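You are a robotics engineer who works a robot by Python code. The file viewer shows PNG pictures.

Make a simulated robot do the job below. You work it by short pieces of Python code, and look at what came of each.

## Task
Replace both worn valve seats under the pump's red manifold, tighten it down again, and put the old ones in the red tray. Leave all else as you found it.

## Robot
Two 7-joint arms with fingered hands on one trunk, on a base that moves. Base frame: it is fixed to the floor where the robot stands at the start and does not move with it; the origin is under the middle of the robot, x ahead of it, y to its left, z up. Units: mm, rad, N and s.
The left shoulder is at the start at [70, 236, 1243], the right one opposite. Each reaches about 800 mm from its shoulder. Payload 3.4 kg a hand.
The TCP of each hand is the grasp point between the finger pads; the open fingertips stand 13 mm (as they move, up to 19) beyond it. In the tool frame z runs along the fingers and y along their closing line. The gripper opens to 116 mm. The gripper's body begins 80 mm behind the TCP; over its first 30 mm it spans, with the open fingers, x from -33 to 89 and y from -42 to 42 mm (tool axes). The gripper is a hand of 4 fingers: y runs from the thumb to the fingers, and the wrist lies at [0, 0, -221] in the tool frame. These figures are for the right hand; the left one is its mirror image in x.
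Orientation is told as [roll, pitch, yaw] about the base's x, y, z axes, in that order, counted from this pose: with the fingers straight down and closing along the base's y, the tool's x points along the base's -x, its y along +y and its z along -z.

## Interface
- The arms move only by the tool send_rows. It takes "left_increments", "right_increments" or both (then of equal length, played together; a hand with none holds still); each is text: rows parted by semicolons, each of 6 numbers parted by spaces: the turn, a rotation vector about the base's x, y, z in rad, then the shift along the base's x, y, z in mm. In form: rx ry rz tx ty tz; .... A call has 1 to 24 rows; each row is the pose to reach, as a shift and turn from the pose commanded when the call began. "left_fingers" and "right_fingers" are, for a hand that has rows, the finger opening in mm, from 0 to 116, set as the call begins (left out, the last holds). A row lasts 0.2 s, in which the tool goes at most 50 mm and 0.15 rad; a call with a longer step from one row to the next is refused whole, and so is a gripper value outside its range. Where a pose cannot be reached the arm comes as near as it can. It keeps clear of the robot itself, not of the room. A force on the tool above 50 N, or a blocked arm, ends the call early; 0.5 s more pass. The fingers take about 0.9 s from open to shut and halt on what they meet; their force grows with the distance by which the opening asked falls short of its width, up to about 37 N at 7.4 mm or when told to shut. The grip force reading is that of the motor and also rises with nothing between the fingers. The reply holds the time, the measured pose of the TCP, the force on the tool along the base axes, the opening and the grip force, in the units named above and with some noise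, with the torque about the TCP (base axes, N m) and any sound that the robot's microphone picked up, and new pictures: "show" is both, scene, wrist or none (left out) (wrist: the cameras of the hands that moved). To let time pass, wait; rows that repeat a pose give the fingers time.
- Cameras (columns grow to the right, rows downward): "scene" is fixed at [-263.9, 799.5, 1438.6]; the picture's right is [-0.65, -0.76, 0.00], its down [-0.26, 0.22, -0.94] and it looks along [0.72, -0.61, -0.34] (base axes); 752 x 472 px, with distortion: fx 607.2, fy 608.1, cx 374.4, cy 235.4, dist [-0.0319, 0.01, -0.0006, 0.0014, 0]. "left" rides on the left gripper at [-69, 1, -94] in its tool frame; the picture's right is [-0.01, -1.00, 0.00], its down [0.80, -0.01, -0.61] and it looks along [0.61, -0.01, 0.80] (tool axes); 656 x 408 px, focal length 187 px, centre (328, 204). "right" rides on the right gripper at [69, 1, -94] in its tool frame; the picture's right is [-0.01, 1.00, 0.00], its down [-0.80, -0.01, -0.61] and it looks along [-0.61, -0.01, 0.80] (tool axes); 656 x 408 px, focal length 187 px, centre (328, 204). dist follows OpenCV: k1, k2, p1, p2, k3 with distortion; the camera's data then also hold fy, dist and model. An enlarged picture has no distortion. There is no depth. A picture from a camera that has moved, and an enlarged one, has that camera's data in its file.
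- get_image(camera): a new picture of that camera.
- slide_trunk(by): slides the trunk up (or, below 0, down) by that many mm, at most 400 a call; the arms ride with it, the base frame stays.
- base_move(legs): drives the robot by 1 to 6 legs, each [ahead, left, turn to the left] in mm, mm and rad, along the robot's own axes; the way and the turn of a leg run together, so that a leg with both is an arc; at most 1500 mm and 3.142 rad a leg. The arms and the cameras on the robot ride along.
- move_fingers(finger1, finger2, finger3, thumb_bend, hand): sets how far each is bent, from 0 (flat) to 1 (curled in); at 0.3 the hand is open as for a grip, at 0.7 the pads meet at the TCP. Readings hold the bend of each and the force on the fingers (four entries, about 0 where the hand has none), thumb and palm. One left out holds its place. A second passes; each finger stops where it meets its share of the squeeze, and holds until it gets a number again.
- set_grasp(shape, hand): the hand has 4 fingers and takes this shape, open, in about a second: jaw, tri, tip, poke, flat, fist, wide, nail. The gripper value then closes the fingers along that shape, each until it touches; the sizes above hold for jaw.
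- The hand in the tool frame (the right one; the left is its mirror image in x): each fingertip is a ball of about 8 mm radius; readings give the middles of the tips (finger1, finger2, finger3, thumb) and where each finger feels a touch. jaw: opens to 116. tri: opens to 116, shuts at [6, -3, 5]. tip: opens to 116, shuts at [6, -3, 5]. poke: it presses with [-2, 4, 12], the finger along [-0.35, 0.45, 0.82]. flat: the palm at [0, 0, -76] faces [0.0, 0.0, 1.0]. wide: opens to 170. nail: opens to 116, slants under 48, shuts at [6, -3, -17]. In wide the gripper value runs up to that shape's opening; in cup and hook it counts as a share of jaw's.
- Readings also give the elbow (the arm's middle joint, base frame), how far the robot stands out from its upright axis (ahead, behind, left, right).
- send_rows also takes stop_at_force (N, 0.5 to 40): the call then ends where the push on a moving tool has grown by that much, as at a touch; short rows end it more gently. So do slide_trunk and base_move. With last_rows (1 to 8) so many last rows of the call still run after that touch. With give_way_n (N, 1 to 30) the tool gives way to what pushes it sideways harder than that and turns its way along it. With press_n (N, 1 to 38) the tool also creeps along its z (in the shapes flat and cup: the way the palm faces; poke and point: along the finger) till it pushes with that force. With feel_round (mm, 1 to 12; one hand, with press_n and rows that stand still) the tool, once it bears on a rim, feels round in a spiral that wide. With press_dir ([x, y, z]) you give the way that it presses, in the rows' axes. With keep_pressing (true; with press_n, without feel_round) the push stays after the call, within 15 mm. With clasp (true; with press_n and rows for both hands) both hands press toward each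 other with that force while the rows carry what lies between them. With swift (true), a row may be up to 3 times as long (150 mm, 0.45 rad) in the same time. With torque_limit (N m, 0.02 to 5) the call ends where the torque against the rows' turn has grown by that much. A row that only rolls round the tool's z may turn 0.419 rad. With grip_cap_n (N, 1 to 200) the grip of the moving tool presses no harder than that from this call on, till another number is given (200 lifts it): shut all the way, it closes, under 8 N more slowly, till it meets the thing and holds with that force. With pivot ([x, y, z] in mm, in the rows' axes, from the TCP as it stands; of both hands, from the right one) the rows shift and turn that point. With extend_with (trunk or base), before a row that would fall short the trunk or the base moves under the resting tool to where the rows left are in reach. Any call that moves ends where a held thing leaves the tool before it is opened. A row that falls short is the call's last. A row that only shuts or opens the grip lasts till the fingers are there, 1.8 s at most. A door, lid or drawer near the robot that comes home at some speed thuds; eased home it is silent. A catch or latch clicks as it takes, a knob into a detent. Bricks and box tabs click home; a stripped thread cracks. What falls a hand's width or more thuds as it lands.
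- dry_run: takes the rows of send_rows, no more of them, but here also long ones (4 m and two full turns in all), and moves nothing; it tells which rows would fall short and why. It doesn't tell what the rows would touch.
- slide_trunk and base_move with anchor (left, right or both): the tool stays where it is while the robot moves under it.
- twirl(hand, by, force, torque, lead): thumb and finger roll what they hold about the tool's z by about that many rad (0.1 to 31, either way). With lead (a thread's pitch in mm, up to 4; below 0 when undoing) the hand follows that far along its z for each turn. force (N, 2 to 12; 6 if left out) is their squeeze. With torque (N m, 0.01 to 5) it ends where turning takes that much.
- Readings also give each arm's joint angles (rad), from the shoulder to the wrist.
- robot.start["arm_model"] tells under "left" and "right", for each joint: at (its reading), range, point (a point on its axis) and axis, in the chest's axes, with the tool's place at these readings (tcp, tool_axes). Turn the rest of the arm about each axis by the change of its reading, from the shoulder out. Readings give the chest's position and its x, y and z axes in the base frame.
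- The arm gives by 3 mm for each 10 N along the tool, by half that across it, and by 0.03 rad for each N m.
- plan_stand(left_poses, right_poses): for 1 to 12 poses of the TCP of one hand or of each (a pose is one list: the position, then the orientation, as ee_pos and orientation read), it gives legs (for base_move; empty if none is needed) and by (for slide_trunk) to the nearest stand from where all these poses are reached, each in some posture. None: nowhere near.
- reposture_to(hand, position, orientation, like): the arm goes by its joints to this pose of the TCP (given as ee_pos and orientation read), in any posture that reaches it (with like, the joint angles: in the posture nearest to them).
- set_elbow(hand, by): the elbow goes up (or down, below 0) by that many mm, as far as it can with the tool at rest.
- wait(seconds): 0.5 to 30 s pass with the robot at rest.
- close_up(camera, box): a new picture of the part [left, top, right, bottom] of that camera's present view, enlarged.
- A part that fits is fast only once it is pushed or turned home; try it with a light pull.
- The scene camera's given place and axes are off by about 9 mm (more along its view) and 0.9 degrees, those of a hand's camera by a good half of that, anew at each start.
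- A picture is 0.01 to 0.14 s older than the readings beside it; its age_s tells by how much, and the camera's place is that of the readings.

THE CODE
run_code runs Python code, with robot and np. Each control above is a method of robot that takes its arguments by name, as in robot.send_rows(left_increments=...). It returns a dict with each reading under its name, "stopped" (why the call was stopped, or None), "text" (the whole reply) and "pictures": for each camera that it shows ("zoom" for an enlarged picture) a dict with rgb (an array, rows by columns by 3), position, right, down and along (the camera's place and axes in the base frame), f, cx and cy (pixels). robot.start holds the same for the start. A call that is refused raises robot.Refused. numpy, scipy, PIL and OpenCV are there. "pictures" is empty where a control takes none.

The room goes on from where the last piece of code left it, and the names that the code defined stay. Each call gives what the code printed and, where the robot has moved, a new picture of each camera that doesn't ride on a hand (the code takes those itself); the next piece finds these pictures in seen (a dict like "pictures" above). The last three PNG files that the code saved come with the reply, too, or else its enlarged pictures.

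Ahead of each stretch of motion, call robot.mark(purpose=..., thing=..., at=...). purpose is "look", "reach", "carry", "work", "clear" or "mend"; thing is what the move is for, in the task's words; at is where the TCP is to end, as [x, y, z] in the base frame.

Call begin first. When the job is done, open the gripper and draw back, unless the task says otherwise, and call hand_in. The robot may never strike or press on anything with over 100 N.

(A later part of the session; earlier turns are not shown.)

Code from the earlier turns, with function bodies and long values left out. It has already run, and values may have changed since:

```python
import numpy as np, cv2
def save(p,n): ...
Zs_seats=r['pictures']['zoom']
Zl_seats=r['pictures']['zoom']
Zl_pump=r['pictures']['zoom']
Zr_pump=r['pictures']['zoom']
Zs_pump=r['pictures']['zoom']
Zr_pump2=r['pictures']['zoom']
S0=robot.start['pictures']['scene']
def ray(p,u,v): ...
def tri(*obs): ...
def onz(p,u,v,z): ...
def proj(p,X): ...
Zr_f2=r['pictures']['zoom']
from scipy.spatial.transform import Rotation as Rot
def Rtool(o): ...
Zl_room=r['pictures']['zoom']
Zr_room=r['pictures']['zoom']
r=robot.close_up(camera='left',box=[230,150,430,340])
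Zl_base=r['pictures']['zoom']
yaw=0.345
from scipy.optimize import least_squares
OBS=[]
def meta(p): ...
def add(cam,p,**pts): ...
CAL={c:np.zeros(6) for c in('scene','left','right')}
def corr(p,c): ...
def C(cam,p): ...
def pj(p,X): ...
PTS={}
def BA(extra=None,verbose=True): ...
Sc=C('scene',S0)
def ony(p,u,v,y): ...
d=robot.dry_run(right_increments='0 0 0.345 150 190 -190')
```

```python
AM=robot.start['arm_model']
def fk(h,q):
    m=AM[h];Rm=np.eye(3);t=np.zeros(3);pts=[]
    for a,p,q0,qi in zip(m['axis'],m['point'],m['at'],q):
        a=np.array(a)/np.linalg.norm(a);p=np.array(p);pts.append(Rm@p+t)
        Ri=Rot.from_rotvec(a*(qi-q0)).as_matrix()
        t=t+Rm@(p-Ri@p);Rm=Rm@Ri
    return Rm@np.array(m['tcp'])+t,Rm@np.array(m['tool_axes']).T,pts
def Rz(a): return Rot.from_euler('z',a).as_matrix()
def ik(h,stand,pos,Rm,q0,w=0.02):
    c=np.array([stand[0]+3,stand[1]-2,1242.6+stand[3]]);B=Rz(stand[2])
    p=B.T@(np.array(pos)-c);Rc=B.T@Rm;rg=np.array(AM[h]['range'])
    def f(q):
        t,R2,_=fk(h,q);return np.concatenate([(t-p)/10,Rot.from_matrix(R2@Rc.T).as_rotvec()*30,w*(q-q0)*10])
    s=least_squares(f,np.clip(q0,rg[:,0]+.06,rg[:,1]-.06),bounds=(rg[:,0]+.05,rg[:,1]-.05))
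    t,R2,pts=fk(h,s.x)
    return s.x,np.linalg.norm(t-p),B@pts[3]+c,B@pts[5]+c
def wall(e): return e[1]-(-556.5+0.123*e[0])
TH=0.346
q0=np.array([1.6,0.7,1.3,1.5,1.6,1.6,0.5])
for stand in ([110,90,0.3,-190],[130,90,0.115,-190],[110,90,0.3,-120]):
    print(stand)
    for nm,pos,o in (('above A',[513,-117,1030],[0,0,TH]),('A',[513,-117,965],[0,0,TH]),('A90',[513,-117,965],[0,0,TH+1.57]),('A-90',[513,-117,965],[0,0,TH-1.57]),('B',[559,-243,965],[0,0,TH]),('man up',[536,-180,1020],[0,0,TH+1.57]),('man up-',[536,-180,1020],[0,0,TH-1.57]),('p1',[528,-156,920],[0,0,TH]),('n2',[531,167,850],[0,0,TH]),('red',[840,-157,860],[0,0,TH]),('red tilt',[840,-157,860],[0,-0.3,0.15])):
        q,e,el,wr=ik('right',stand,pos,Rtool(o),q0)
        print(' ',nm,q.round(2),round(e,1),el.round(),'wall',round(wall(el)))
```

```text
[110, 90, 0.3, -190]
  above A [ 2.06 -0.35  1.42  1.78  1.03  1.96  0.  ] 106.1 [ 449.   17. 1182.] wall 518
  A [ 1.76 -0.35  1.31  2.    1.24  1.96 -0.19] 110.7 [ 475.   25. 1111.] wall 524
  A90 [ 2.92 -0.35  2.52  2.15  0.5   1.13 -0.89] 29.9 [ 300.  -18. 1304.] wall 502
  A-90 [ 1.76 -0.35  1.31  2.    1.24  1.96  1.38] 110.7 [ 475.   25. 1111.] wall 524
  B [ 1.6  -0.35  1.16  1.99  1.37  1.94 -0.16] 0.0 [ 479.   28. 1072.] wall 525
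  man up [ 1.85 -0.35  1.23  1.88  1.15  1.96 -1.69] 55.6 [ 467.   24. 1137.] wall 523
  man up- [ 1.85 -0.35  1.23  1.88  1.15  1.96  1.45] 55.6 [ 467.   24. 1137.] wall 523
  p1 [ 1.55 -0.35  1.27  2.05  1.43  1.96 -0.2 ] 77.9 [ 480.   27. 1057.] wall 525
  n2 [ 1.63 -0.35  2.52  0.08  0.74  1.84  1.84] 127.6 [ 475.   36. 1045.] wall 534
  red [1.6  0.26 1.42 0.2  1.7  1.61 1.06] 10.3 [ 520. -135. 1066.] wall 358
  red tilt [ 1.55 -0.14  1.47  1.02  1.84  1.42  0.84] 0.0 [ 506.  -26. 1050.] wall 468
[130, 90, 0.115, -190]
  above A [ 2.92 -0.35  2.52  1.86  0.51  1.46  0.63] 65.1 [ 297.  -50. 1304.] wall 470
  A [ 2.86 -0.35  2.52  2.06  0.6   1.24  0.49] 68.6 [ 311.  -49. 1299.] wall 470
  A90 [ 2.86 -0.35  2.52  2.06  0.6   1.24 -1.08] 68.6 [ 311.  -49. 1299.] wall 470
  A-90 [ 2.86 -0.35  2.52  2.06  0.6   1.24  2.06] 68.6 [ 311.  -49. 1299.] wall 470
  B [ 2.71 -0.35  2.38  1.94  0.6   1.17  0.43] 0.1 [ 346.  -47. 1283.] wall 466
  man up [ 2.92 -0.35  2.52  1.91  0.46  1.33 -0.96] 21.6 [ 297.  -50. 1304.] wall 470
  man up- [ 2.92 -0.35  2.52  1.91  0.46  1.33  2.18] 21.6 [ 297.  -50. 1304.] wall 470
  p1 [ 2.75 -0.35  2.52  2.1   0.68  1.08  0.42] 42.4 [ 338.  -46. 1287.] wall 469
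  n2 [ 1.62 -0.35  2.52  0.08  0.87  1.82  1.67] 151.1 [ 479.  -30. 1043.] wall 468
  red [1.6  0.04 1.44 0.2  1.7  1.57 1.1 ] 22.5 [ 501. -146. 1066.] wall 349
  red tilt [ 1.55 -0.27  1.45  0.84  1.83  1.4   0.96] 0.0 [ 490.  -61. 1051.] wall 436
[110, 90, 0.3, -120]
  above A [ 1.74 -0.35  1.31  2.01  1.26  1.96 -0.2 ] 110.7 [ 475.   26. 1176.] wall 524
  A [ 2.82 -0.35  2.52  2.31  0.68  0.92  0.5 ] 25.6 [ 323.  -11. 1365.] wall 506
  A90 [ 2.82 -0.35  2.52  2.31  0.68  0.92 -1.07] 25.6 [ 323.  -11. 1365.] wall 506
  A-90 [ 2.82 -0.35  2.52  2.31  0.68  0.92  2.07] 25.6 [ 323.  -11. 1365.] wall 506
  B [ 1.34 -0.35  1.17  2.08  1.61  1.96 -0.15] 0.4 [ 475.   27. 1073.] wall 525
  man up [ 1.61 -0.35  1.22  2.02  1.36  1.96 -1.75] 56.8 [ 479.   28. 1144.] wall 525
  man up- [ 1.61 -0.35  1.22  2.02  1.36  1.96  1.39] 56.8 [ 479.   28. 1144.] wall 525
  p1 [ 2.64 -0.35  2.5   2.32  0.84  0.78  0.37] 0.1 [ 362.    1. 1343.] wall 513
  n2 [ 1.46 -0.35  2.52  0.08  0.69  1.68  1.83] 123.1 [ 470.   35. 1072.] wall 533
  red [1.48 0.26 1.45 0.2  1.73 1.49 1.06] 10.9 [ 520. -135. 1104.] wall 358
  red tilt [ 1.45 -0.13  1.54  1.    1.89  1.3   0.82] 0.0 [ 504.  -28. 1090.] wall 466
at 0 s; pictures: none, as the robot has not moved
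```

```python
q0=np.array([1.9,0.8,-1.0,1.7,-1.2,1.5,0.0])
for stand in ([110,90,0.3,-190],[130,100,0.115,-190],[110,90,0.3,-120]):
    print(stand)
    for nm,pos,o in (('above A',[513,-117,1030],[0,0,TH]),('A',[513,-117,965],[0,0,TH]),('A90',[513,-117,965],[0,0,TH+1.57]),('A-90',[513,-117,965],[0,0,TH-1.57]),('B',[559,-243,965],[0,0,TH]),('man up',[536,-180,1020],[0,0,TH+1.57]),('man up-',[536,-180,1020],[0,0,TH-1.57]),('p1',[528,-156,920],[0,0,TH]),('n2',[531,167,850],[0,0,TH]),('red',[840,-157,860],[0,0,TH]),('red tilt',[840,-157,860],[0,-0.3,0.15])):
        q,e,el,wr=ik('right',stand,pos,Rtool(o),q0)
        print(' ',nm,q.round(2),round(e,1),el.round(),'wall',round(wall(el)))
```

```text
[110, 90, 0.3, -190]
  above A [ 2.73  1.35 -2.1   2.12 -1.04  1.96  2.33] 0.1 [ 368. -353. 1124.] wall 158
  A [ 1.73  1.49 -1.24  2.26 -1.23  1.93  2.37] 0.0 [ 371. -361. 1070.] wall 150
  A90 [ 1.71  1.49 -1.22  2.26 -1.23  1.93  0.8 ] 0.0 [ 372. -361. 1070.] wall 150
  A-90 [ 1.66  1.49 -1.17  2.26 -1.23  1.94 -2.35] 0.0 [ 372. -361. 1069.] wall 150
  B [ 1.53  1.71 -1.1   1.99 -1.38  1.96  1.85] 0.0 [ 316. -382. 1067.] wall 135
  man up [ 0.41  1.94  0.04  2.04 -1.04  1.81  0.42] 0.1 [ 308. -364. 1156.] wall 154
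  man up- [ 2.92  1.41 -2.4   2.01 -1.18  1.96 -2.59] 25.1 [ 358. -361. 1111.] wall 151
  p1 [ 1.59  1.65 -1.27  2.27 -1.36  1.82  2.17] 0.0 [ 334. -377. 1062.] wall 138
  n2 [ 1.66  0.48 -1.61  1.81 -1.49  1.55  2.85] 0.0 [ 520. -138. 1075.] wall 355
  red [ 1.61  0.47 -1.48  0.2  -1.67  1.6   1.25] 10.3 [ 520. -136. 1066.] wall 357
  red tilt [ 1.5   0.93 -1.38  1.02 -1.74  1.37  1.81] 0.0 [ 484. -254. 1046.] wall 243
[130, 100, 0.115, -190]
  above A [ 2.11  1.16 -1.5   2.05 -1.09  1.96  2.33] 0.0 [ 367. -353. 1125.] wall 159
  A [ 1.82  1.24 -1.37  2.19 -1.24  1.87  2.34] 0.0 [ 364. -364. 1087.] wall 148
  A90 [ 1.75  1.24 -1.29  2.19 -1.25  1.89  0.78] 0.0 [ 366. -363. 1082.] wall 149
  A-90 [ 1.6   1.22 -1.13  2.19 -1.28  1.94 -2.34] 0.0 [ 372. -360. 1069.] wall 150
  B [ 1.69  1.44 -1.28  1.93 -1.4   1.95  1.86] 0.0 [ 317. -387. 1069.] wall 131
  man up [ 2.29  1.29 -1.75  1.98 -1.17  1.96  0.51] 0.1 [ 335. -372. 1117.] wall 143
  man up- [ 2.29  1.29 -1.75  1.98 -1.17  1.96 -2.63] 0.1 [ 335. -372. 1117.] wall 143
  p1 [ 1.65  1.38 -1.35  2.19 -1.38  1.8   2.18] 0.0 [ 335. -380. 1066.] wall 135
  n2 [ 1.71  0.25 -1.66  1.7  -1.44  1.5   2.78] 0.0 [ 499. -136. 1090.] wall 360
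  red [ 1.61  0.27 -1.48  0.2  -1.66  1.57  1.27] 22.8 [ 501. -141. 1066.] wall 354
  red tilt [ 1.54  0.62 -1.43  0.84 -1.73  1.35  1.75] 0.0 [ 479. -236. 1050.] wall 262
[110, 90, 0.3, -120]
  above A [ 1.72  1.5  -1.25  2.27 -1.24  1.92  2.36] 0.0 [ 370. -362. 1139.] wall 149
  A [ 1.57  1.57 -1.33  2.36 -1.4   1.74  2.32] 0.0 [ 353. -370. 1130.] wall 143
  A90 [ 1.57  1.57 -1.33  2.36 -1.4   1.74  0.76] 0.0 [ 353. -370. 1130.] wall 143
  A-90 [ 1.57  1.57 -1.33  2.36 -1.4   1.74 -2.39] 0.0 [ 353. -370. 1130.] wall 143
  B [ 1.53  1.79 -1.34  2.08 -1.46  1.74  1.82] 0.0 [ 296. -387. 1131.] wall 133
  man up [ 1.65  1.65 -1.24  2.18 -1.33  1.91  0.52] 0.0 [ 331. -378. 1133.] wall 138
  man up- [ 1.68  1.65 -1.27  2.18 -1.33  1.92 -2.62] 0.0 [ 331. -378. 1132.] wall 138
  p1 [ 1.48  1.69 -1.42  2.32 -1.52  1.61  2.15] 0.0 [ 323. -381. 1128.] wall 136
  n2 [ 1.39  0.48 -1.53  1.8  -1.73  1.56  2.84] 0.0 [ 517. -137. 1079.] wall 355
  red [ 1.48  0.47 -1.47  0.2  -1.65  1.48  1.25] 10.9 [ 520. -136. 1104.] wall 357
  red tilt [ 1.37  0.92 -1.41  1.   -1.75  1.22  1.81] 0.0 [ 483. -252. 1091.] wall 245
at 0 s; pictures: none, as the robot has not moved
```

```python
o,d=ray(Sc,166,218)
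n=np.array([-(380.2-353.9),839.5-658.2,0]);t=(np.array([658.2,353.9,838])-o)@n/(d@n);print('board top-left',(o+t*d).round())
add('scene',Zs_pump,rt1=(55,97,4),rt2=(165,130,4))
print('red tray',tri((C('scene',Zs_pump),55,97),(C('right',Zr_pump),199,383)),tri((C('scene',Zs_pump),164,130),(C('right',Zr_pump),195,338)))
OBS[:]=[o for o in OBS if o[2] not in('rt1','rt2')]
Y=TH+np.pi/2
q0=np.array([2.0,1.0,-1.4,1.9,-1.2,1.7,0.6])
for stand in ([120,95,0.115,-210],[120,95,0.05,-200]):
    print(stand)
    for nm,pos,o in (('above A',[513,-117,1030],[0,0,Y]),('A',[513,-117,965],[0,0,Y]),('B',[559,-243,965],[0,0,Y]),('B up',[559,-243,1010],[0,0,Y]),('man up',[536,-180,1015],[0,0,Y]),('p2',[545,-203,920],[0,0,Y]),('n2',[531,167,850],[0,0,Y]),('red tilt',[840,-157,860],[0,-0.4,0.15])):
        q,e,el,wr=ik('right',stand,pos,Rtool(o),q0)
        print(' ',nm,q.round(2),round(e,1),el.round(),'wall',round(wall(el)))
stand=[120,95,0.115,0]
qa,e,el,wr=ik('right',stand,[513,-117,1235],Rtool([0,0,Y]),q0)
qs=np.array(AM['right']['at']);c=np.array([123,93,1242.6]);B=Rz(0.115)
for s in np.linspace(0,1,9):
    t,R2,pts=fk('right',qs+(qa-qs)*s);print(round(s,2),(B@t+c).round(),(B@pts[3]+c).round(),round(wall(B@pts[3]+c)),round(wall(B@pts[5]+c)),round(wall(B@t+c)))
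ql=np.array(AM['left']['at'])
q,e,el,wr=ik('left',[120,95,0.115,-210],[560,430,935],Rtool([0,0,0.4]),ql);print('left',q.round(2),e,el.round())
```

```text
board top-left [ 801.  375. 1100.]
red tray (array([ 893.7, -223.2,  864.9]), [0.1, 0.1]) (array([ 807.2, -234.6,  865.8]), [1.3, 1.3])
[120, 95, 0.115, -210]
  above A [ 2.22  1.1  -1.6   1.97 -1.05  1.96  0.73] 0.0 [ 361. -348. 1124.] wall 164
  A [ 1.97  1.19 -1.49  2.11 -1.19  1.87  0.76] 0.0 [ 360. -361. 1086.] wall 151
  B [ 1.99  1.38 -1.56  1.86 -1.36  1.96  0.29] 0.0 [ 318. -386. 1066.] wall 131
  B up [ 2.51  1.29 -2.04  1.77 -1.23  1.96  0.26] 0.1 [ 315. -378. 1108.] wall 140
  man up [ 2.35  1.23 -1.8   1.91 -1.15  1.96  0.5 ] 0.0 [ 333. -369. 1111.] wall 146
  p2 [ 1.87  1.4  -1.55  2.03 -1.37  1.84  0.43] 0.0 [ 318. -387. 1057.] wall 130
  n2 [ 1.76  0.22 -1.66  1.64 -1.38  1.51  1.17] 0.0 [ 487. -134. 1084.] wall 362
  red tilt [ 1.67  0.68 -1.65  0.94 -1.59  1.21  1.81] 0.0 [ 462. -255. 1053.] wall 245
[120, 95, 0.05, -200]
  above A [ 2.06  1.02 -1.45  1.94 -1.11  1.96  0.73] 0.0 [ 359. -348. 1125.] wall 164
  A [ 1.95  1.1  -1.51  2.08 -1.22  1.83  0.73] 0.0 [ 352. -361. 1100.] wall 152
  B [ 1.92  1.28 -1.53  1.82 -1.37  1.91  0.28] 0.0 [ 312. -387. 1080.] wall 131
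  B up [ 2.18  1.22 -1.71  1.74 -1.28  1.96  0.26] 0.0 [ 315. -380. 1109.] wall 138
  man up [ 2.09  1.15 -1.57  1.87 -1.2   1.96  0.5 ] 0.0 [ 332. -370. 1112.] wall 146
  p2 [ 1.85  1.29 -1.57  1.99 -1.39  1.78  0.42] 0.0 [ 313. -388. 1072.] wall 130
  n2 [ 1.74  0.13 -1.67  1.57 -1.4   1.5   1.12] 0.0 [ 473. -132. 1088.] wall 367
  red tilt [ 1.64  0.52 -1.66  0.79 -1.56  1.18  1.75] 0.0 [ 457. -237. 1059.] wall 263
0.0 [ 509. -174. 1163.] [ 259. -347. 1410.] 178 321 320
0.12 [ 505. -202. 1175.] [ 230. -374. 1374.] 154 268 292
0.25 [ 501. -212. 1176.] [ 219. -393. 1332.] 137 233 283
0.38 [ 501. -205. 1175.] [ 228. -403. 1293.] 126 218 290
0.5 [ 504. -185. 1177.] [ 253. -404. 1265.] 121 223 309
0.62 [ 508. -161. 1183.] [ 287. -398. 1254.] 123 246 333
0.75 [ 511. -138. 1195.] [ 322. -386. 1262.] 131 283 356
0.88 [ 512. -122. 1212.] [ 349. -369. 1289.] 144 329 372
1.0 [ 513. -117. 1235.] [ 362. -349. 1329.] 163 376 376
left [ 1.57  0.98 -1.19  1.69 -1.52  1.95 -0.57] 0.01756434497206219 [ 312.  567. 1044.]
at 0 s; pictures: none, as the robot has not moved
```

```python
ST={}
def upd(r):
    for k,v in r.items():
        if k not in('pictures','text'): ST[k]=v
    return r
def show(r,h='right',more=()):
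    upd(r)
    ks=['clock','stopped',h+'_ee_pos',h+'_orientation',h+'_contact_force',h+'_wrist_torque',h+'_grip_width',h+'_gripper_force']+[h+'_'+m for m in more]
    print('; '.join(f"{k.replace(h+'_','')}={r.get(k)}" for k in ks))
robot.mark(purpose='reach',thing='thumb nut of the red manifold',at=[513,-117,1030])
r=upd(robot.base_move(legs=[[126,89.5,0.09]]));print(r['text'])
r=upd(robot.set_grasp(shape='tip',hand='right'));print(r['text'])
R1=robot.get_image(camera='right')['pictures']['right'];save(R1,'a.png')
L1=robot.get_image(camera='left')['pictures']['left'];save(L1,'b.png')
```

```text
clock: 2.2
left_ee_pos: [646.7, 199.4, 1104.2]
left_orientation: [0.002, 0.002, 0.088]
left_contact_force: [0.1, 0.2, -0.2]
left_wrist_torque: [0.01, 0.01, -0.01]
left_grip_width: 115.9
left_gripper_force: 0.0
left_shape: jaw
left_bend: [0.3, 0.3, 0.3, 0.3]
left_finger forces: [0.0, 0.0, 0.0, 0.0, 0.0, 0.2]
left_fingertips: [[-19.3, 66.7, 5.3], [18.8, 66.2, 5.3], [19.1, -65.7, 4.8], [-18.6, -66.2, 5.2]]
left_joint angles: [1.573, 0.297, -1.306, 1.297, -1.644, 1.827, -0.579]
left_elbow: [437.3, 413.3, 1250.5]
right_ee_pos: [511.0, -183.3, 1162.0]
right_orientation: [0.002, 0.001, 0.086]
right_contact_force: [0.6, 0.1, 0.0]
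right_wrist_torque: [0.01, 0.02, -0.04]
right_grip_width: 115.6
right_gripper_force: 0.0
right_shape: jaw
right_bend: [0.3, 0.3, 0.3, 0.3]
right_finger forces: [0.1, 0.0, 0.1, 0.1, 0.0, 0.0]
right_fingertips: [[19.4, 65.3, 5.3], [-18.9, 66.0, 5.1], [-18.8, -65.7, 5.3], [19.4, -65.7, 5.3]]
right_joint angles: [0.061, 2.199, 0.187, 2.147, -0.911, 1.426, 2.138]
right_elbow: [252.6, -349.2, 1412.1]
trunk travel left (down, up): [-750.0, 190.0]
robot x, y, heading: [130.0, 93.9, 0.085]
stands out: [623.0, 263.0, 360.0, 534.0]
chest position: [129.4, 94.8, 1243.7]
chest axes: [[0.9961, 0.0878, -0.0018], [-0.0878, 0.9961, 0.0014], [0.0019, -0.0013, 1.0]]
clock: 3.1
left_ee_pos: [648.0, 201.5, 1103.0]
left_orientation: [0.002, 0.002, 0.088]
left_contact_force: [0.6, 0.1, -0.1]
left_wrist_torque: [0.02, 0.0, -0.01]
left_grip_width: 115.9
left_gripper_force: 0.0
left_shape: jaw
left_bend: [0.3, 0.3, 0.3, 0.3]
left_finger forces: [0.1, 0.1, 0.1, 0.1, 0.0, 0.0]
left_fingertips: [[-19.3, 66.7, 5.3], [18.8, 66.2, 5.3], [19.1, -65.7, 4.8], [-18.6, -66.2, 5.2]]
left_joint angles: [1.573, 0.297, -1.307, 1.297, -1.644, 1.827, -0.581]
left_elbow: [437.3, 413.3, 1250.5]
right_ee_pos: [510.7, -181.3, 1160.5]
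right_orientation: [0.002, 0.001, 0.086]
right_contact_force: [-1.1, -0.1, 0.9]
right_wrist_torque: [-0.03, 0.0, 0.01]
right_grip_width: 115.6
right_gripper_force: 0.2
right_shape: tip
right_bend: [0.3, 0.3, 0.3, 0.3]
right_finger forces: [0.0, 0.0, 0.1, 0.0, 0.0, 0.2]
right_fingertips: [[19.4, 65.3, 5.3], [-18.9, 66.0, 5.1], [-18.8, -65.7, 5.3], [19.4, -65.7, 5.3]]
right_joint angles: [0.061, 2.199, 0.187, 2.145, -0.909, 1.426, 2.138]
right_elbow: [252.6, -349.2, 1412.1]
trunk travel left (down, up): [-750.0, 190.0]
robot x, y, heading: [130.0, 93.9, 0.085]
stands out: [624.0, 263.0, 361.0, 533.0]
chest position: [130.5, 94.9, 1242.8]
chest axes: [[0.9961, 0.0878, -0.0027], [-0.0878, 0.9961, 0.0009], [0.0028, -0.0007, 1.0]]
at 3 s; pictures: scene, a.png, b.png
```

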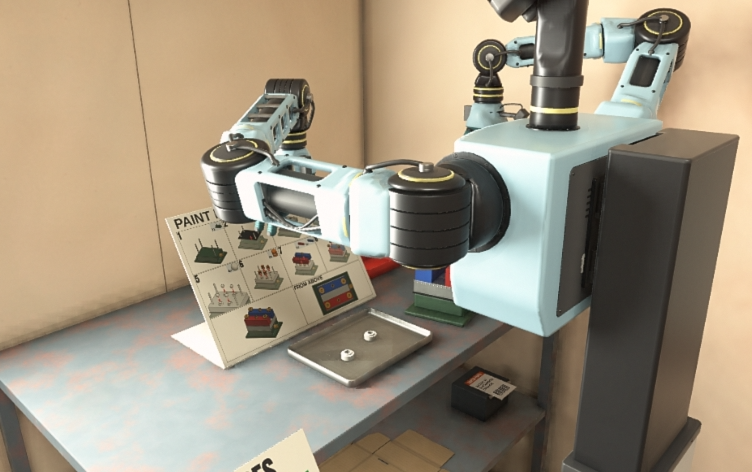

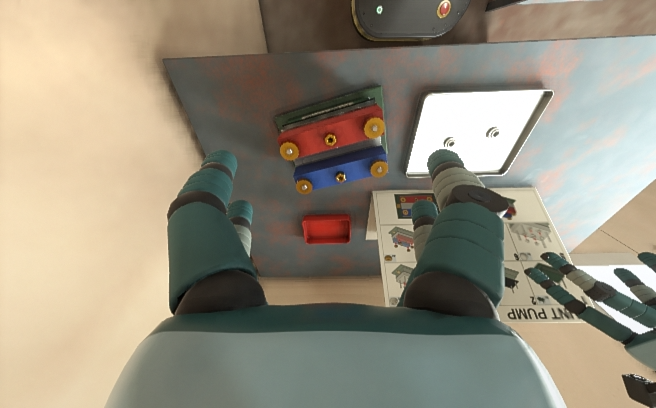

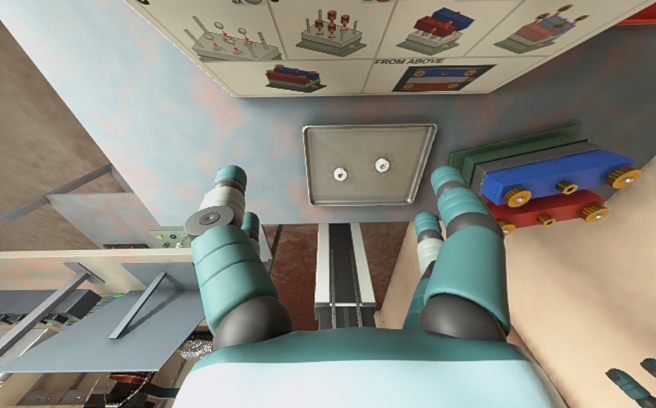

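```python
def zoom(cam,box,name=None):
    z=robot.close_up(camera=cam,box=[int(round(b)) for b in box])['pictures']['zoom']
    if name: save(z,name)
    return z
Z1=zoom('right',[265,105,405,200],'a.png')
Z2=zoom('right',[420,105,530,165],'b.png')
Z3=zoom('left',[315,145,415,195],'c.png')
for i in range(4):
    p=robot.get_image(camera='right')['pictures']['right'];print(p['position'],p['along'],p['right'])
print(meta(Z1))
```

```text
[ 443.9 -188.8 1256.9] [ 0.6021  0.0487 -0.7969] [-0.0792  0.9969  0.0011]
[ 443.9 -188.8 1256.9] [ 0.6021  0.0487 -0.7969] [-0.0792  0.9969  0.0011]
[ 443.9 -188.8 1256.9] [ 0.6021  0.0487 -0.7969] [-0.0792  0.9969  0.0011]
[ 443.9 -188.8 1256.9] [ 0.6021  0.0487 -0.7969] [-0.0792  0.9969  0.0011]
{'position': array([ 443.9, -188.8, 1256.9]), 'right': array([-0.0792,  0.9969,  0.0011]), 'down': array([0.7945, 0.0625, 0.604 ]), 'along': array([ 0.6021,  0.0487, -0.7969]), 'f': 804.9, 'cx': 297.9, 'cy': 425.2, 'age_s': 0.071}
at 3 s; pictures: a.png, b.png, c.png
```

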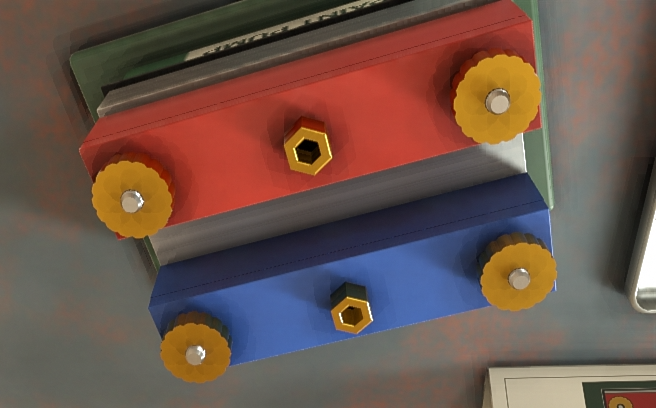

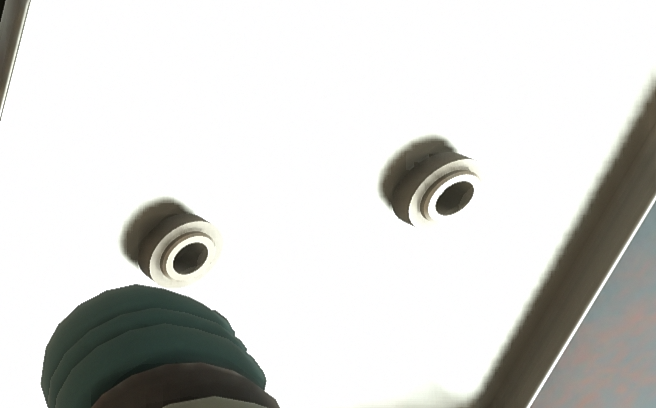

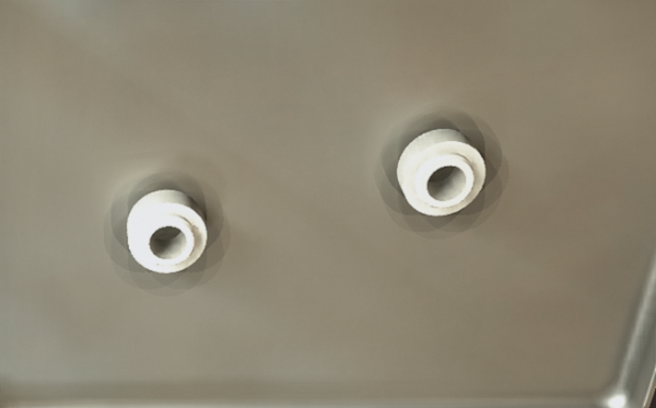

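```python
add('right',Z1,sA=(498,102),sB=(131,202),bA=(519,280),bB=(195,355),rp=(308,151),bp=(352,315),rtf=(532,17),rtb=(541,128),btf=(549,209))
add('right',Z2,n1=(190.5,258.5),n2=(454.5,198))
add('left',Z3,n1=(446,183),n2=(168,243))
BA()
def rows_to(h,pos,Rm,cur=None,step=40,astep=0.13,n=None,ease=True):
    p0,R0_=cur if cur is not None else CMD[h]
    d=np.array(pos,float)-p0;rv=Rot.from_matrix(Rm@R0_.T).as_rotvec()
    if n is None: n=max(1,int(np.ceil(max(np.linalg.norm(d)/step,np.linalg.norm(rv)/astep))))
    return [np.concatenate([rv*s,d*s]) for s in np.arange(1,n+1)/n]
def txt(rows): return '; '.join(' '.join(f'{v:.4f}' if i<3 else f'{v:.2f}' for i,v in enumerate(r)) for r in rows)
CMD={'left':(np.array([647.5,200.5,1103.5]),Rtool([0.002,0.002,0.088])),'right':(np.array([511.5,-182.5,1161.5]),Rtool([0.002,0.001,0.086]))}
rw=rows_to('left',[570,425,1135],Rtool([0,0,0.4]));print(len(rw));print(robot.dry_run(left_increments=txt(rw))['text'])
STAND=[127.3,96.9,0.088,0]
qa,e,el,wr=ik('right',STAND,[513,-117,1225],Rtool([0,0,Y]),q0);print(qa.round(2),e,el.round())
S1=seen['scene']
for P in ([488,-108,913],[545,-203,915]):
    print(proj(Sc,P))
for dz in (-170,-190,-210):
    print(dz,[proj(Sc,np.array([130.5,94.9,1242.8+dz])+Rz(0.088)@np.array(v)) for v in ([92,150,75],[92,0,75],[67,237,65],[130,237,65],[67,160,75],[110,160,62])])
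```

```text
scene [ 3.0468 -5.3892  2.3054  0.0087  0.0123  0.0145] [4.9963 5.1987 4.6672 0.0044 0.0041 0.004 ]
left [-4.2637 -1.2432 -1.6243  0.0042 -0.0017 -0.0007] [2.2048 2.4077 2.5536 0.0046 0.0037 0.0034]
right [-3.1207 -2.3764 -0.6568 -0.0011  0.0015 -0.0044] [2.2745 2.4151 2.5982 0.0044 0.0035 0.0029]
bA [580.2 -92.8 969.3] [2.6 2.4 2.8] [('l', 0.6), ('s', 0.8), ('r', 0.7)]
bB [ 626.5 -219.9  968. ] [2.7 2.7 2.9] [('l', 0.1), ('r', 0.5), ('r', 0.4)]
base1 [597.4 -43.  843.6] [3.1 3.  3.7] [('l', 0.5), ('s', 0.4)]
base2 [468.4 -89.2 845.2] [2.9 2.8 3.2] [('l', 0.9), ('r', 0.7), ('s', 0.5)]
bbf [556.  -83.7 912.7] [2.7 2.6 3. ] [('l', 0.5), ('s', 0.4)]
bp [ 603.2 -156.4  965.5] [2.6 2.5 2.9] [('l', 0.1), ('r', 0.9), ('s', 0.2), ('r', 0.1)]
btb [592.2 -70.9 951. ] [2.6 2.5 2.9] [('l', 0.4), ('s', 0.4)]
btf [557.1 -83.6 951.4] [2.6 2.4 2.8] [('l', 0.7), ('s', 0.8), ('r', 0.7)]
n1 [561.3  87.3 853.7] [2.6 2.4 2.9] [('l', 0.6), ('s', 0.4), ('r', 0.3), ('l', 0.7)]
n2 [532.8 169.1 854. ] [2.6 2.4 2.9] [('l', 0.4), ('s', 0.2), ('r', 1.4), ('r', 0.4), ('l', 0.4)]
rbb [525.8 -94.7 912.7] [2.6 2.6 3. ] [('l', 0.3), ('s', 0.3)]
rbf [ 489.8 -107.2  912.4] [2.6 2.6 2.9] [('l', 0.5), ('s', 0.4)]
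rp [ 537.7 -180.2  965.5] [2.6 2.5 2.8] [('l', 0.6), ('r', 0.6), ('s', 0.7), ('r', 0.5)]
rtb [527.  -94.7 950.8] [2.5 2.4 2.8] [('l', 0.6), ('s', 0.5), ('r', 0.4)]
rtf [ 490.9 -107.6  950.4] [2.5 2.4 2.8] [('l', 1.4), ('s', 0.8), ('r', 0.7)]
sA [ 514.7 -116.8  969.2] [2.5 2.4 2.8] [('l', 0.9), ('s', 0.9), ('r', 0.6)]
sB [ 561.1 -244.1  967.5] [2.7 2.6 2.9] [('l', 0.2), ('r', 0.6), ('r', 0.8)]
cost 29.34380162047947 51
6
every row is in reach
left fingertips at the last pose, as now bent (base frame): [[560.0, 494.0, 1130.0], [525.0, 479.0, 1130.0], [577.0, 358.0, 1131.0], [612.0, 372.0, 1131.0]]
[ 2.09  1.1  -1.48  2.01 -1.09  1.96  0.76] 0.0060538775277271945 [ 366. -352. 1320.]
[462.4 289.6]
[471.  269.2]
-170 [array([450.6, 267.6]), array([513.9, 238.3]), array([422. , 302.7]), array([381.7, 287.3]), array([462.1, 275.2]), array([434.2, 275.6])]
-190 [array([450. , 282.2]), array([512.9, 251.3]), array([421.7, 318.4]), array([381.7, 302.2]), array([461.5, 290.1]), array([433.8, 289.9])]
-210 [array([449.5, 296.4]), array([511.9, 264.2]), array([421.3, 333.8]), array([381.7, 316.9]), array([460.8, 304.8]), array([433.3, 303.9])]
at 3 s; pictures: scene
```

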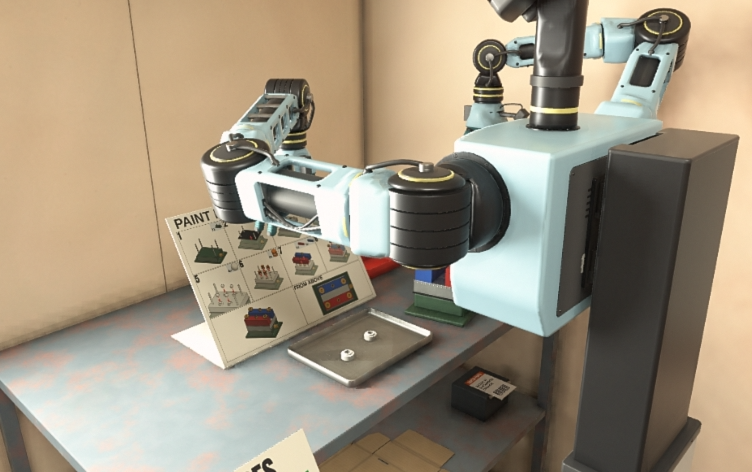

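```python
def smooth(p0,R0_,pos,Rm,n):
    d=np.array(pos,float)-p0;rv=Rot.from_matrix(Rm@R0_.T).as_rotvec()
    s=np.arange(1,n+1)/n;s=0.5*s+0.5*(3*s**2-2*s**3)
    return [np.concatenate([rv*a,d*a]) for a in s]
robot.mark(purpose='clear',thing='left hand, out of the way of the pump and the steel tray',at=[570,425,1140])
rw=smooth(*CMD['left'],[570,425,1140],Rtool([0,0,0.4]),7)
r=robot.send_rows(left_increments=txt(rw),right_increments=txt([np.zeros(6)]*7),right_fingers=46)
show(r,'left',('elbow',));show(r,'right',('fingertips','bend'))
robot.mark(purpose='reach',thing='thumb nut of the red manifold',at=[515,-117,1010])
r=robot.reposture_to(hand='right',position=[512,-111,1228],orientation=[0,0,Y],like=[2.15,1.08,-1.53,2.0,-1.08,1.93,0.76])
show(r,'right',('elbow','joint angles'));print(r['chest position'])
R2=robot.get_image(camera='right')['pictures']['right'];save(R2,'a.png')
```

```text
clock=5.8; stopped=None; ee_pos=[568.4, 427.6, 1139.6]; orientation=[0.001, -0.001, 0.4]; contact_force=[0.4, 0.3, 0.5]; wrist_torque=[0.0, 0.0, -0.04]; grip_width=115.9; gripper_force=0.1; elbow=[315.8, 571.3, 1267.2]
clock=5.8; stopped=None; ee_pos=[510.2, -181.6, 1161.7]; orientation=[0.002, 0.001, 0.086]; contact_force=[0.1, -0.2, -0.3]; wrist_torque=[0.0, 0.01, 0.01]; grip_width=45.8; gripper_force=0.0; fingertips=[[18.7, 31.0, 3.3], [-19.0, 31.5, 3.8], [-19.1, -30.3, 4.6], [19.2, -30.7, 5.9]]; bend=[0.55, 0.55, 0.55, 0.54]
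clock=9.3; stopped=None; ee_pos=[511.5, -111.2, 1227.4]; orientation=[-0.001, 0.0, 1.912]; contact_force=[0.6, -0.3, -0.5]; wrist_torque=[0.05, -0.03, 0.01]; grip_width=45.9; gripper_force=0.0; elbow=[363.3, -351.2, 1332.4]; joint angles=[2.176, 1.087, -1.557, 2.011, -1.059, 1.93, 0.768]
[128.4, 96.3, 1242.8]
at 9 s; pictures: scene, a.png
```

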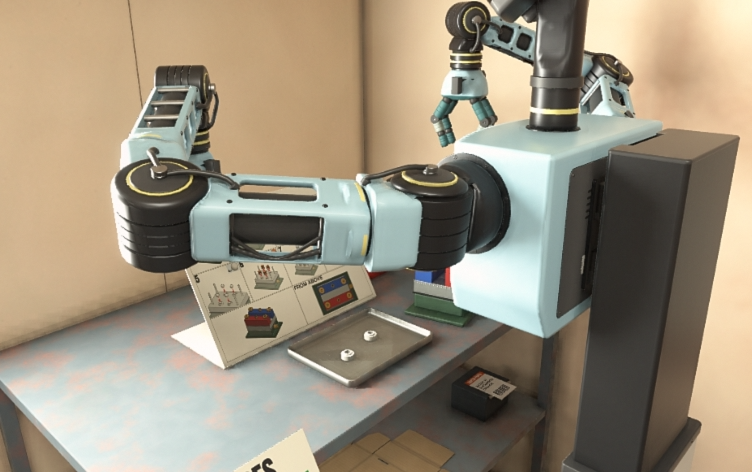

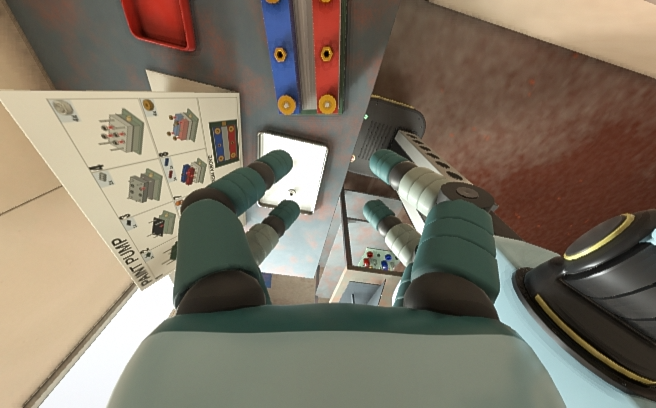

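```python
Z4=zoom('right',[235,0,385,120],'a.png')
Z5=zoom('right',[250,140,410,235],'b.png')
Z6=zoom('right',[110,0,250,90],'c.png')
print(meta(Z4));print(ST['right_fingertips'])
for n in('sA','bA','rp','bp','sB'): print(n,proj(C('right',Z4),PTS[n]))
```

```text
{'position': array([ 535.2, -177.1, 1322.6]), 'right': array([-0.9451, -0.3268, -0.0003]), 'down': array([-0.2598,  0.7508,  0.6074]), 'along': array([-0.1984,  0.5741, -0.7944]), 'f': 637.2, 'cx': 389.2, 'cy': 693.6, 'age_s': 0.101}
[[18.7, 31.0, 3.3], [-19.0, 31.5, 3.8], [-19.1, -30.3, 4.6], [19.2, -30.7, 5.9]]
sA [395.4 370.8]
bA [256.7 373. ]
rp [394.6 201. ]
bp [237.3 203.4]
sB [393.  -28.3]
at 9 s; pictures: a.png, b.png, c.png
```

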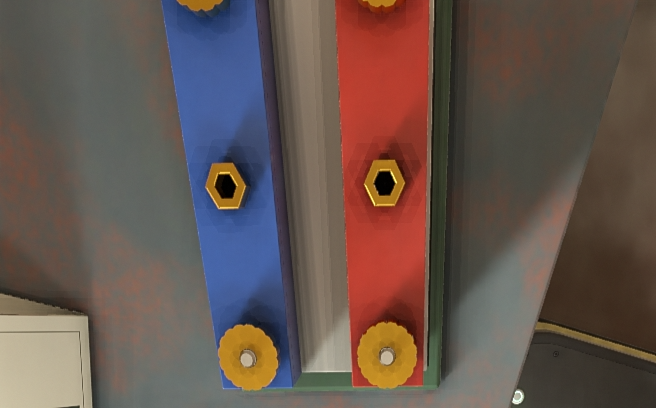

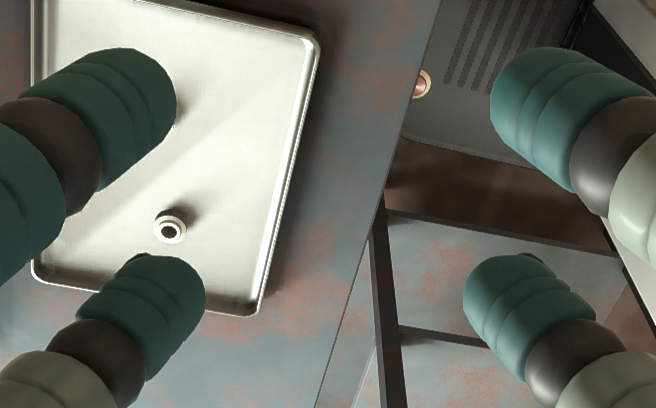

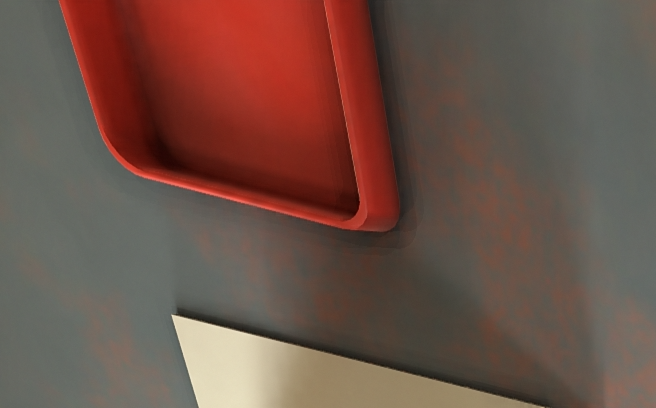

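```python
add('right',Z4,sA=(386.5,356.5),bA=(247.5,358),rp=(384.5,182.5),bp=(226,186),rtf=(424,386),rtb=(353,387),btf=(292,388),btb=(222,389))
add('right',Z5,n2=(169,232))
BA()
robot.mark(purpose='reach',thing='thumb nut of the red manifold',at=[513,-114,1013])
r=robot.slide_trunk(by=-215);show(r,'right',('elbow','joint angles'));show(r,'left',('elbow',))
R3=robot.get_image(camera='right')['pictures']['right'];save(R3,'a.png')
```

```text
scene [ 2.6709 -5.0806  2.8223  0.0098  0.01    0.0139] [4.9313 5.1759 4.5905 0.0043 0.0038 0.0037]
left [-4.7821 -4.0459 -3.9669  0.0067 -0.0002 -0.0015] [1.4016 1.8664 2.1143 0.0043 0.0032 0.0029]
right [-2.8761  0.5705  1.665  -0.0039  0.001  -0.0064] [0.8954 1.8157 2.0654 0.0033 0.0024 0.0022]
bA [584.7 -92.7 969.2] [0.6 0.5 2.7] [('l', 0.8), ('s', 1.0), ('r', 0.3), ('r', 0.7)]
bB [ 631.2 -219.6  968.3] [0.9 0.9 2.8] [('l', 0.1), ('r', 0.4), ('r', 0.3)]
base1 [602.1 -42.8 843.4] [1.6 1.8 3.6] [('l', 0.5), ('s', 0.4)]
base2 [473.1 -89.3 844.9] [1.4 1.4 3.2] [('l', 0.9), ('r', 0.6), ('s', 0.5)]
bbf [560.6 -83.5 912.7] [0.8 1.  2.9] [('l', 0.5), ('s', 0.5)]
bp [ 607.8 -156.   965.7] [0.7 0.6 2.8] [('l', 0.2), ('r', 0.8), ('s', 0.3), ('r', 0.1), ('r', 0.1)]
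btb [596.7 -70.2 951.5] [0.7 0.7 2.8] [('l', 0.2), ('s', 0.6), ('r', 0.4)]
btf [561.6 -83.2 951.5] [0.6 0.5 2.8] [('l', 0.8), ('s', 0.9), ('r', 0.5), ('r', 0.4)]
n1 [565.8  87.6 853.2] [0.7 0.7 2.8] [('l', 0.6), ('s', 0.4), ('r', 0.4), ('l', 0.7)]
n2 [537.1 169.4 853.4] [0.8 0.9 2.8] [('l', 0.5), ('s', 0.2), ('r', 1.5), ('r', 0.5), ('l', 0.4), ('r', 0.6)]
rbb [530.4 -94.6 912.6] [0.9 1.  2.9] [('l', 0.3), ('s', 0.3)]
rbf [ 494.4 -107.1  912.3] [0.9 1.  2.9] [('l', 0.4), ('s', 0.3)]
rp [ 542.4 -180.1  965.6] [0.6 0.5 2.7] [('l', 0.5), ('r', 0.7), ('s', 0.8), ('r', 0.2), ('r', 0.6)]
rtb [531.3 -94.3 950.9] [0.6 0.5 2.7] [('l', 0.7), ('s', 0.6), ('r', 0.3), ('r', 0.6)]
rtf [ 495.3 -107.4  950.5] [0.5 0.5 2.7] [('l', 1.4), ('s', 0.8), ('r', 0.5), ('r', 0.4)]
sA [ 519.3 -116.7  969.2] [0.5 0.5 2.7] [('l', 1.0), ('s', 1.0), ('r', 0.6), ('r', 0.5)]
sB [ 565.8 -243.9  967.7] [0.7 0.7 2.8] [('l', 0.2), ('r', 0.5), ('r', 0.7)]
cost 36.006774801649726 69
clock=12.3; stopped=None; ee_pos=[511.4, -109.6, 1014.3]; orientation=[0.001, -0.001, 1.911]; contact_force=[0.2, -0.2, -0.5]; wrist_torque=[0.0, -0.01, 0.01]; grip_width=45.9; gripper_force=0.1; elbow=[364.5, -347.5, 1116.4]; joint angles=[2.182, 1.086, -1.559, 2.011, -1.054, 1.932, 0.77]
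clock=12.3; stopped=None; ee_pos=[567.3, 425.6, 925.6]; orientation=[0.002, -0.001, 0.401]; contact_force=[0.5, 1.5, -0.4]; wrist_torque=[0.02, 0.0, -0.01]; grip_width=115.9; gripper_force=0.1; elbow=[317.6, 572.6, 1051.7]
at 12 s; pictures: scene, a.png
```

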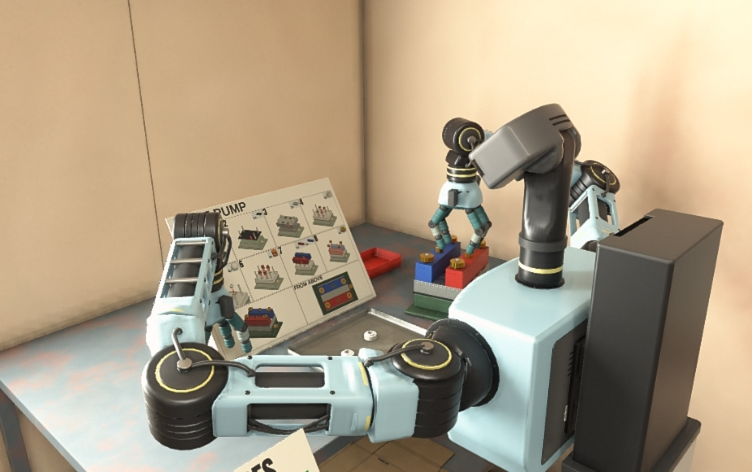

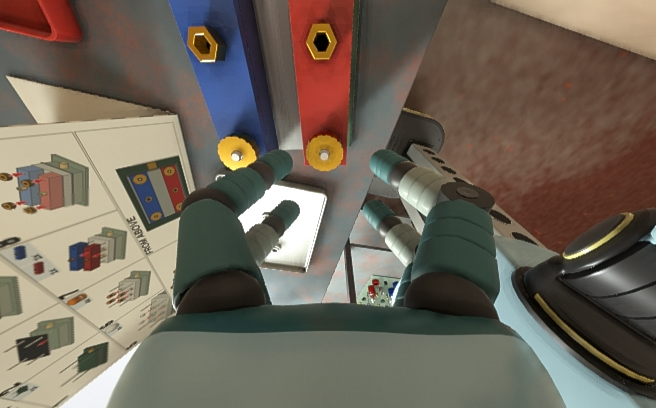

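```python
Z7=zoom('scene',[410,225,510,295],'a.png')
Z8=zoom('right',[210,115,400,235],'b.png')
Z9=zoom('right',[170,0,370,120],'c.png')
print(meta(Z8));print(ST['right_fingertips'])
for n in('sA','bA'): print(n,proj(C('right',Z8),PTS[n]))
Rm=Rtool(ST['right_orientation']);p=np.array(ST['right_ee_pos'])
print([proj(C('scene',Z7),p+Rm@np.array(t)) for t in ST['right_fingertips']])
print([proj(C('right',Z8),p+Rm@np.array(t)) for t in ST['right_fingertips']])
```

```text
{'position': array([ 533.8, -175.8, 1109. ]), 'right': array([-0.9457, -0.3249,  0.0009]), 'down': array([-0.2577,  0.7518,  0.607 ]), 'along': array([-0.1979,  0.5738, -0.7947]), 'f': 637.2, 'cx': 406.2, 'cy': 302.6, 'age_s': 0.071}
[[18.7, 31.0, 3.3], [-19.0, 31.5, 3.8], [-19.1, -30.3, 4.6], [19.2, -30.7, 5.9]]
sA [394.7 137.5]
bA [ 92.5 141.7]
[array([484.4, 117.4]), array([441.7, 157.2]), array([250.9, 126.9]), array([298.1,  93.6])]
[array([604.4, 184.7]), array([572. , 350.4]), array([271.2, 348.3]), array([240.5, 175.7])]
at 12 s; pictures: a.png, b.png, c.png
```

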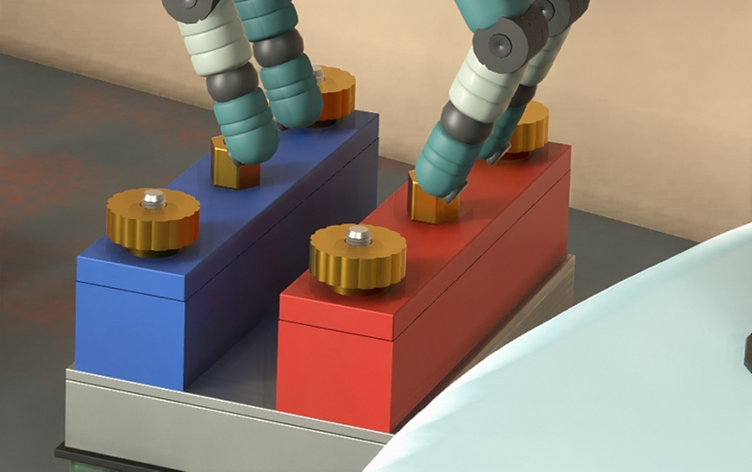

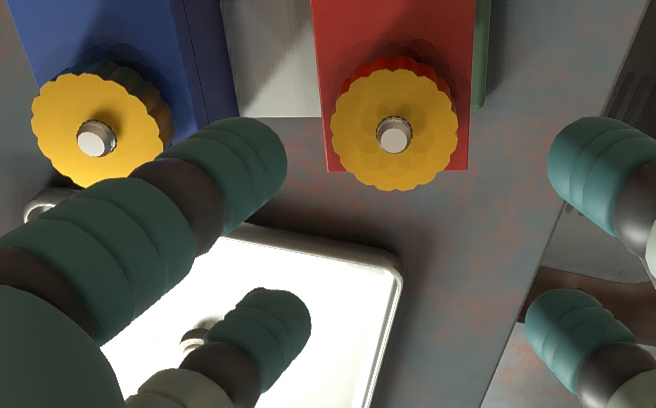

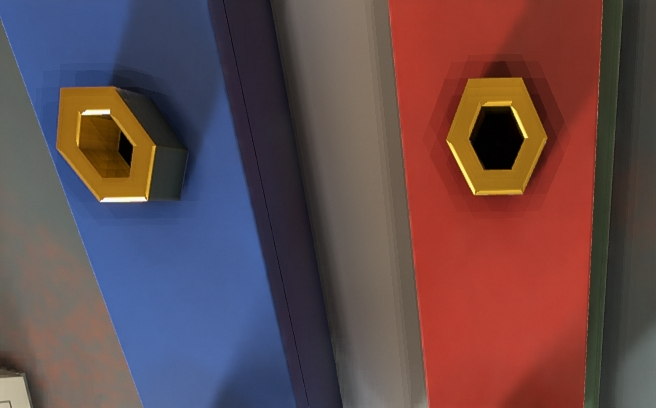

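```python
add('right',Z8,sA=(394.5,136),bA=(90.5,141),rtf=(468,170),rtb=(327.5,171))
add('right',Z9,rp=(497,138),bp=(103,146))
add('scene',Z7,sA=(359.5,230),bA=(153,193),rtf=(395,315),rtb=(280,295),btf=(185,275),btb=(78,257),rbf=(391,433),rbb=(277,412),bbf=(183,391))
BA(verbose=False);print({n:PTS[n].round(1) for n in('sA','sB','rp','rtf','rbf')})
CMD['right']=(np.array([512,-110.5,1014.]),Rtool([0,0,1.912]))
def send(rows,h='right',quiet=False,more=(),**kw):
    r=robot.send_rows(**{h+'_increments':txt(rows)},**kw);upd(r)
    p0,R0_=CMD[h]
    if r['stopped'] is None and not any(k in kw for k in('press_n','give_way_n')):
        a=rows[-1];Rn=Rot.from_rotvec(a[:3]).as_matrix()
        pv=np.array(kw.get('pivot',[0,0,0]),float)
        CMD[h]=(p0+a[3:]+pv-Rn@pv,Rn@R0_)
    else:
        CMD[h]=(np.array(r[h+'_ee_pos'],float),Rtool(r[h+'_orientation']))
    if not quiet: show(r,h,more)
    extra=[l for l in r['text'].split('\n') if not any(l.startswith(k) for k in('left_','right_','clock','trunk tr','robot x','stands','chest'))]
    if extra: print('   >>',extra)
    return r
def go(pos,yaw=None,n=None,Rm=None,**kw):
    p0,R0_=CMD['right']
    if Rm is None: Rm=R0_ if yaw is None else Rtool([0,0,yaw])
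    if n is None:
        n=max(1,int(np.ceil(max(np.linalg.norm(np.array(pos)-p0)/36,np.linalg.norm(Rot.from_matrix(Rm@R0_.T).as_rotvec())/0.115))))
    return send(smooth(p0,R0_,pos,Rm,n),**kw)
robot.mark(purpose='reach',thing='left thumb nut of the red manifold',at=[519.3,-116.7,971])
p0=CMD['right'][0];t=np.array([519.3,-116.7,971])-p0
rw=[np.r_[0,0,0,t[0]*a,t[1]*a,t[2]*b] for a,b in((.5,.2),(.9,.45),(1,.7),(1,.9),(1,1))]
r=send(rw,right_fingers=32,stop_at_force=8,more=('fingertips',))
Z10=zoom('scene',[425,235,490,280],'a.png')
Z11=zoom('right',[250,130,410,240],'b.png')
```

```text
scene [ 2.2218 -4.3163  3.4956  0.0102  0.0103  0.0142] [4.7799 5.0968 4.2981 0.0042 0.0037 0.0033]
left [-4.7862 -3.9676 -4.0464  0.0069 -0.0004 -0.0019] [1.2881 1.7734 2.0852 0.0041 0.003  0.0028]
right [-2.6516  0.6292  1.465  -0.0041  0.0007 -0.007 ] [0.432  1.5277 1.9998 0.0013 0.0017 0.0018]
cost 47.469248582884916 99
{'sA': array([ 519.3, -116.9,  969.4]), 'sB': array([ 565.9, -243.7,  967.7]), 'rp': array([ 542.4, -179.9,  965.5]), 'rtf': array([ 495.4, -107.2,  951. ]), 'rbf': array([ 494.5, -106.9,  912. ])}
clock=14.5; stopped=None; ee_pos=[519.2, -115.6, 969.8]; orientation=[0.001, -0.001, 1.92]; contact_force=[0.2, -0.9, 0.9]; wrist_torque=[-0.01, -0.02, -0.03]; grip_width=32.7; gripper_force=0.0; fingertips=[[18.5, 24.1, 4.6], [-19.3, 23.5, 5.1], [-18.7, -24.0, 6.0], [19.2, -24.3, 4.0]]
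   >> ["right joints allow a turn about the tool's z of: [2.269, -3.665]"]
at 15 s; pictures: scene, a.png, b.png
```

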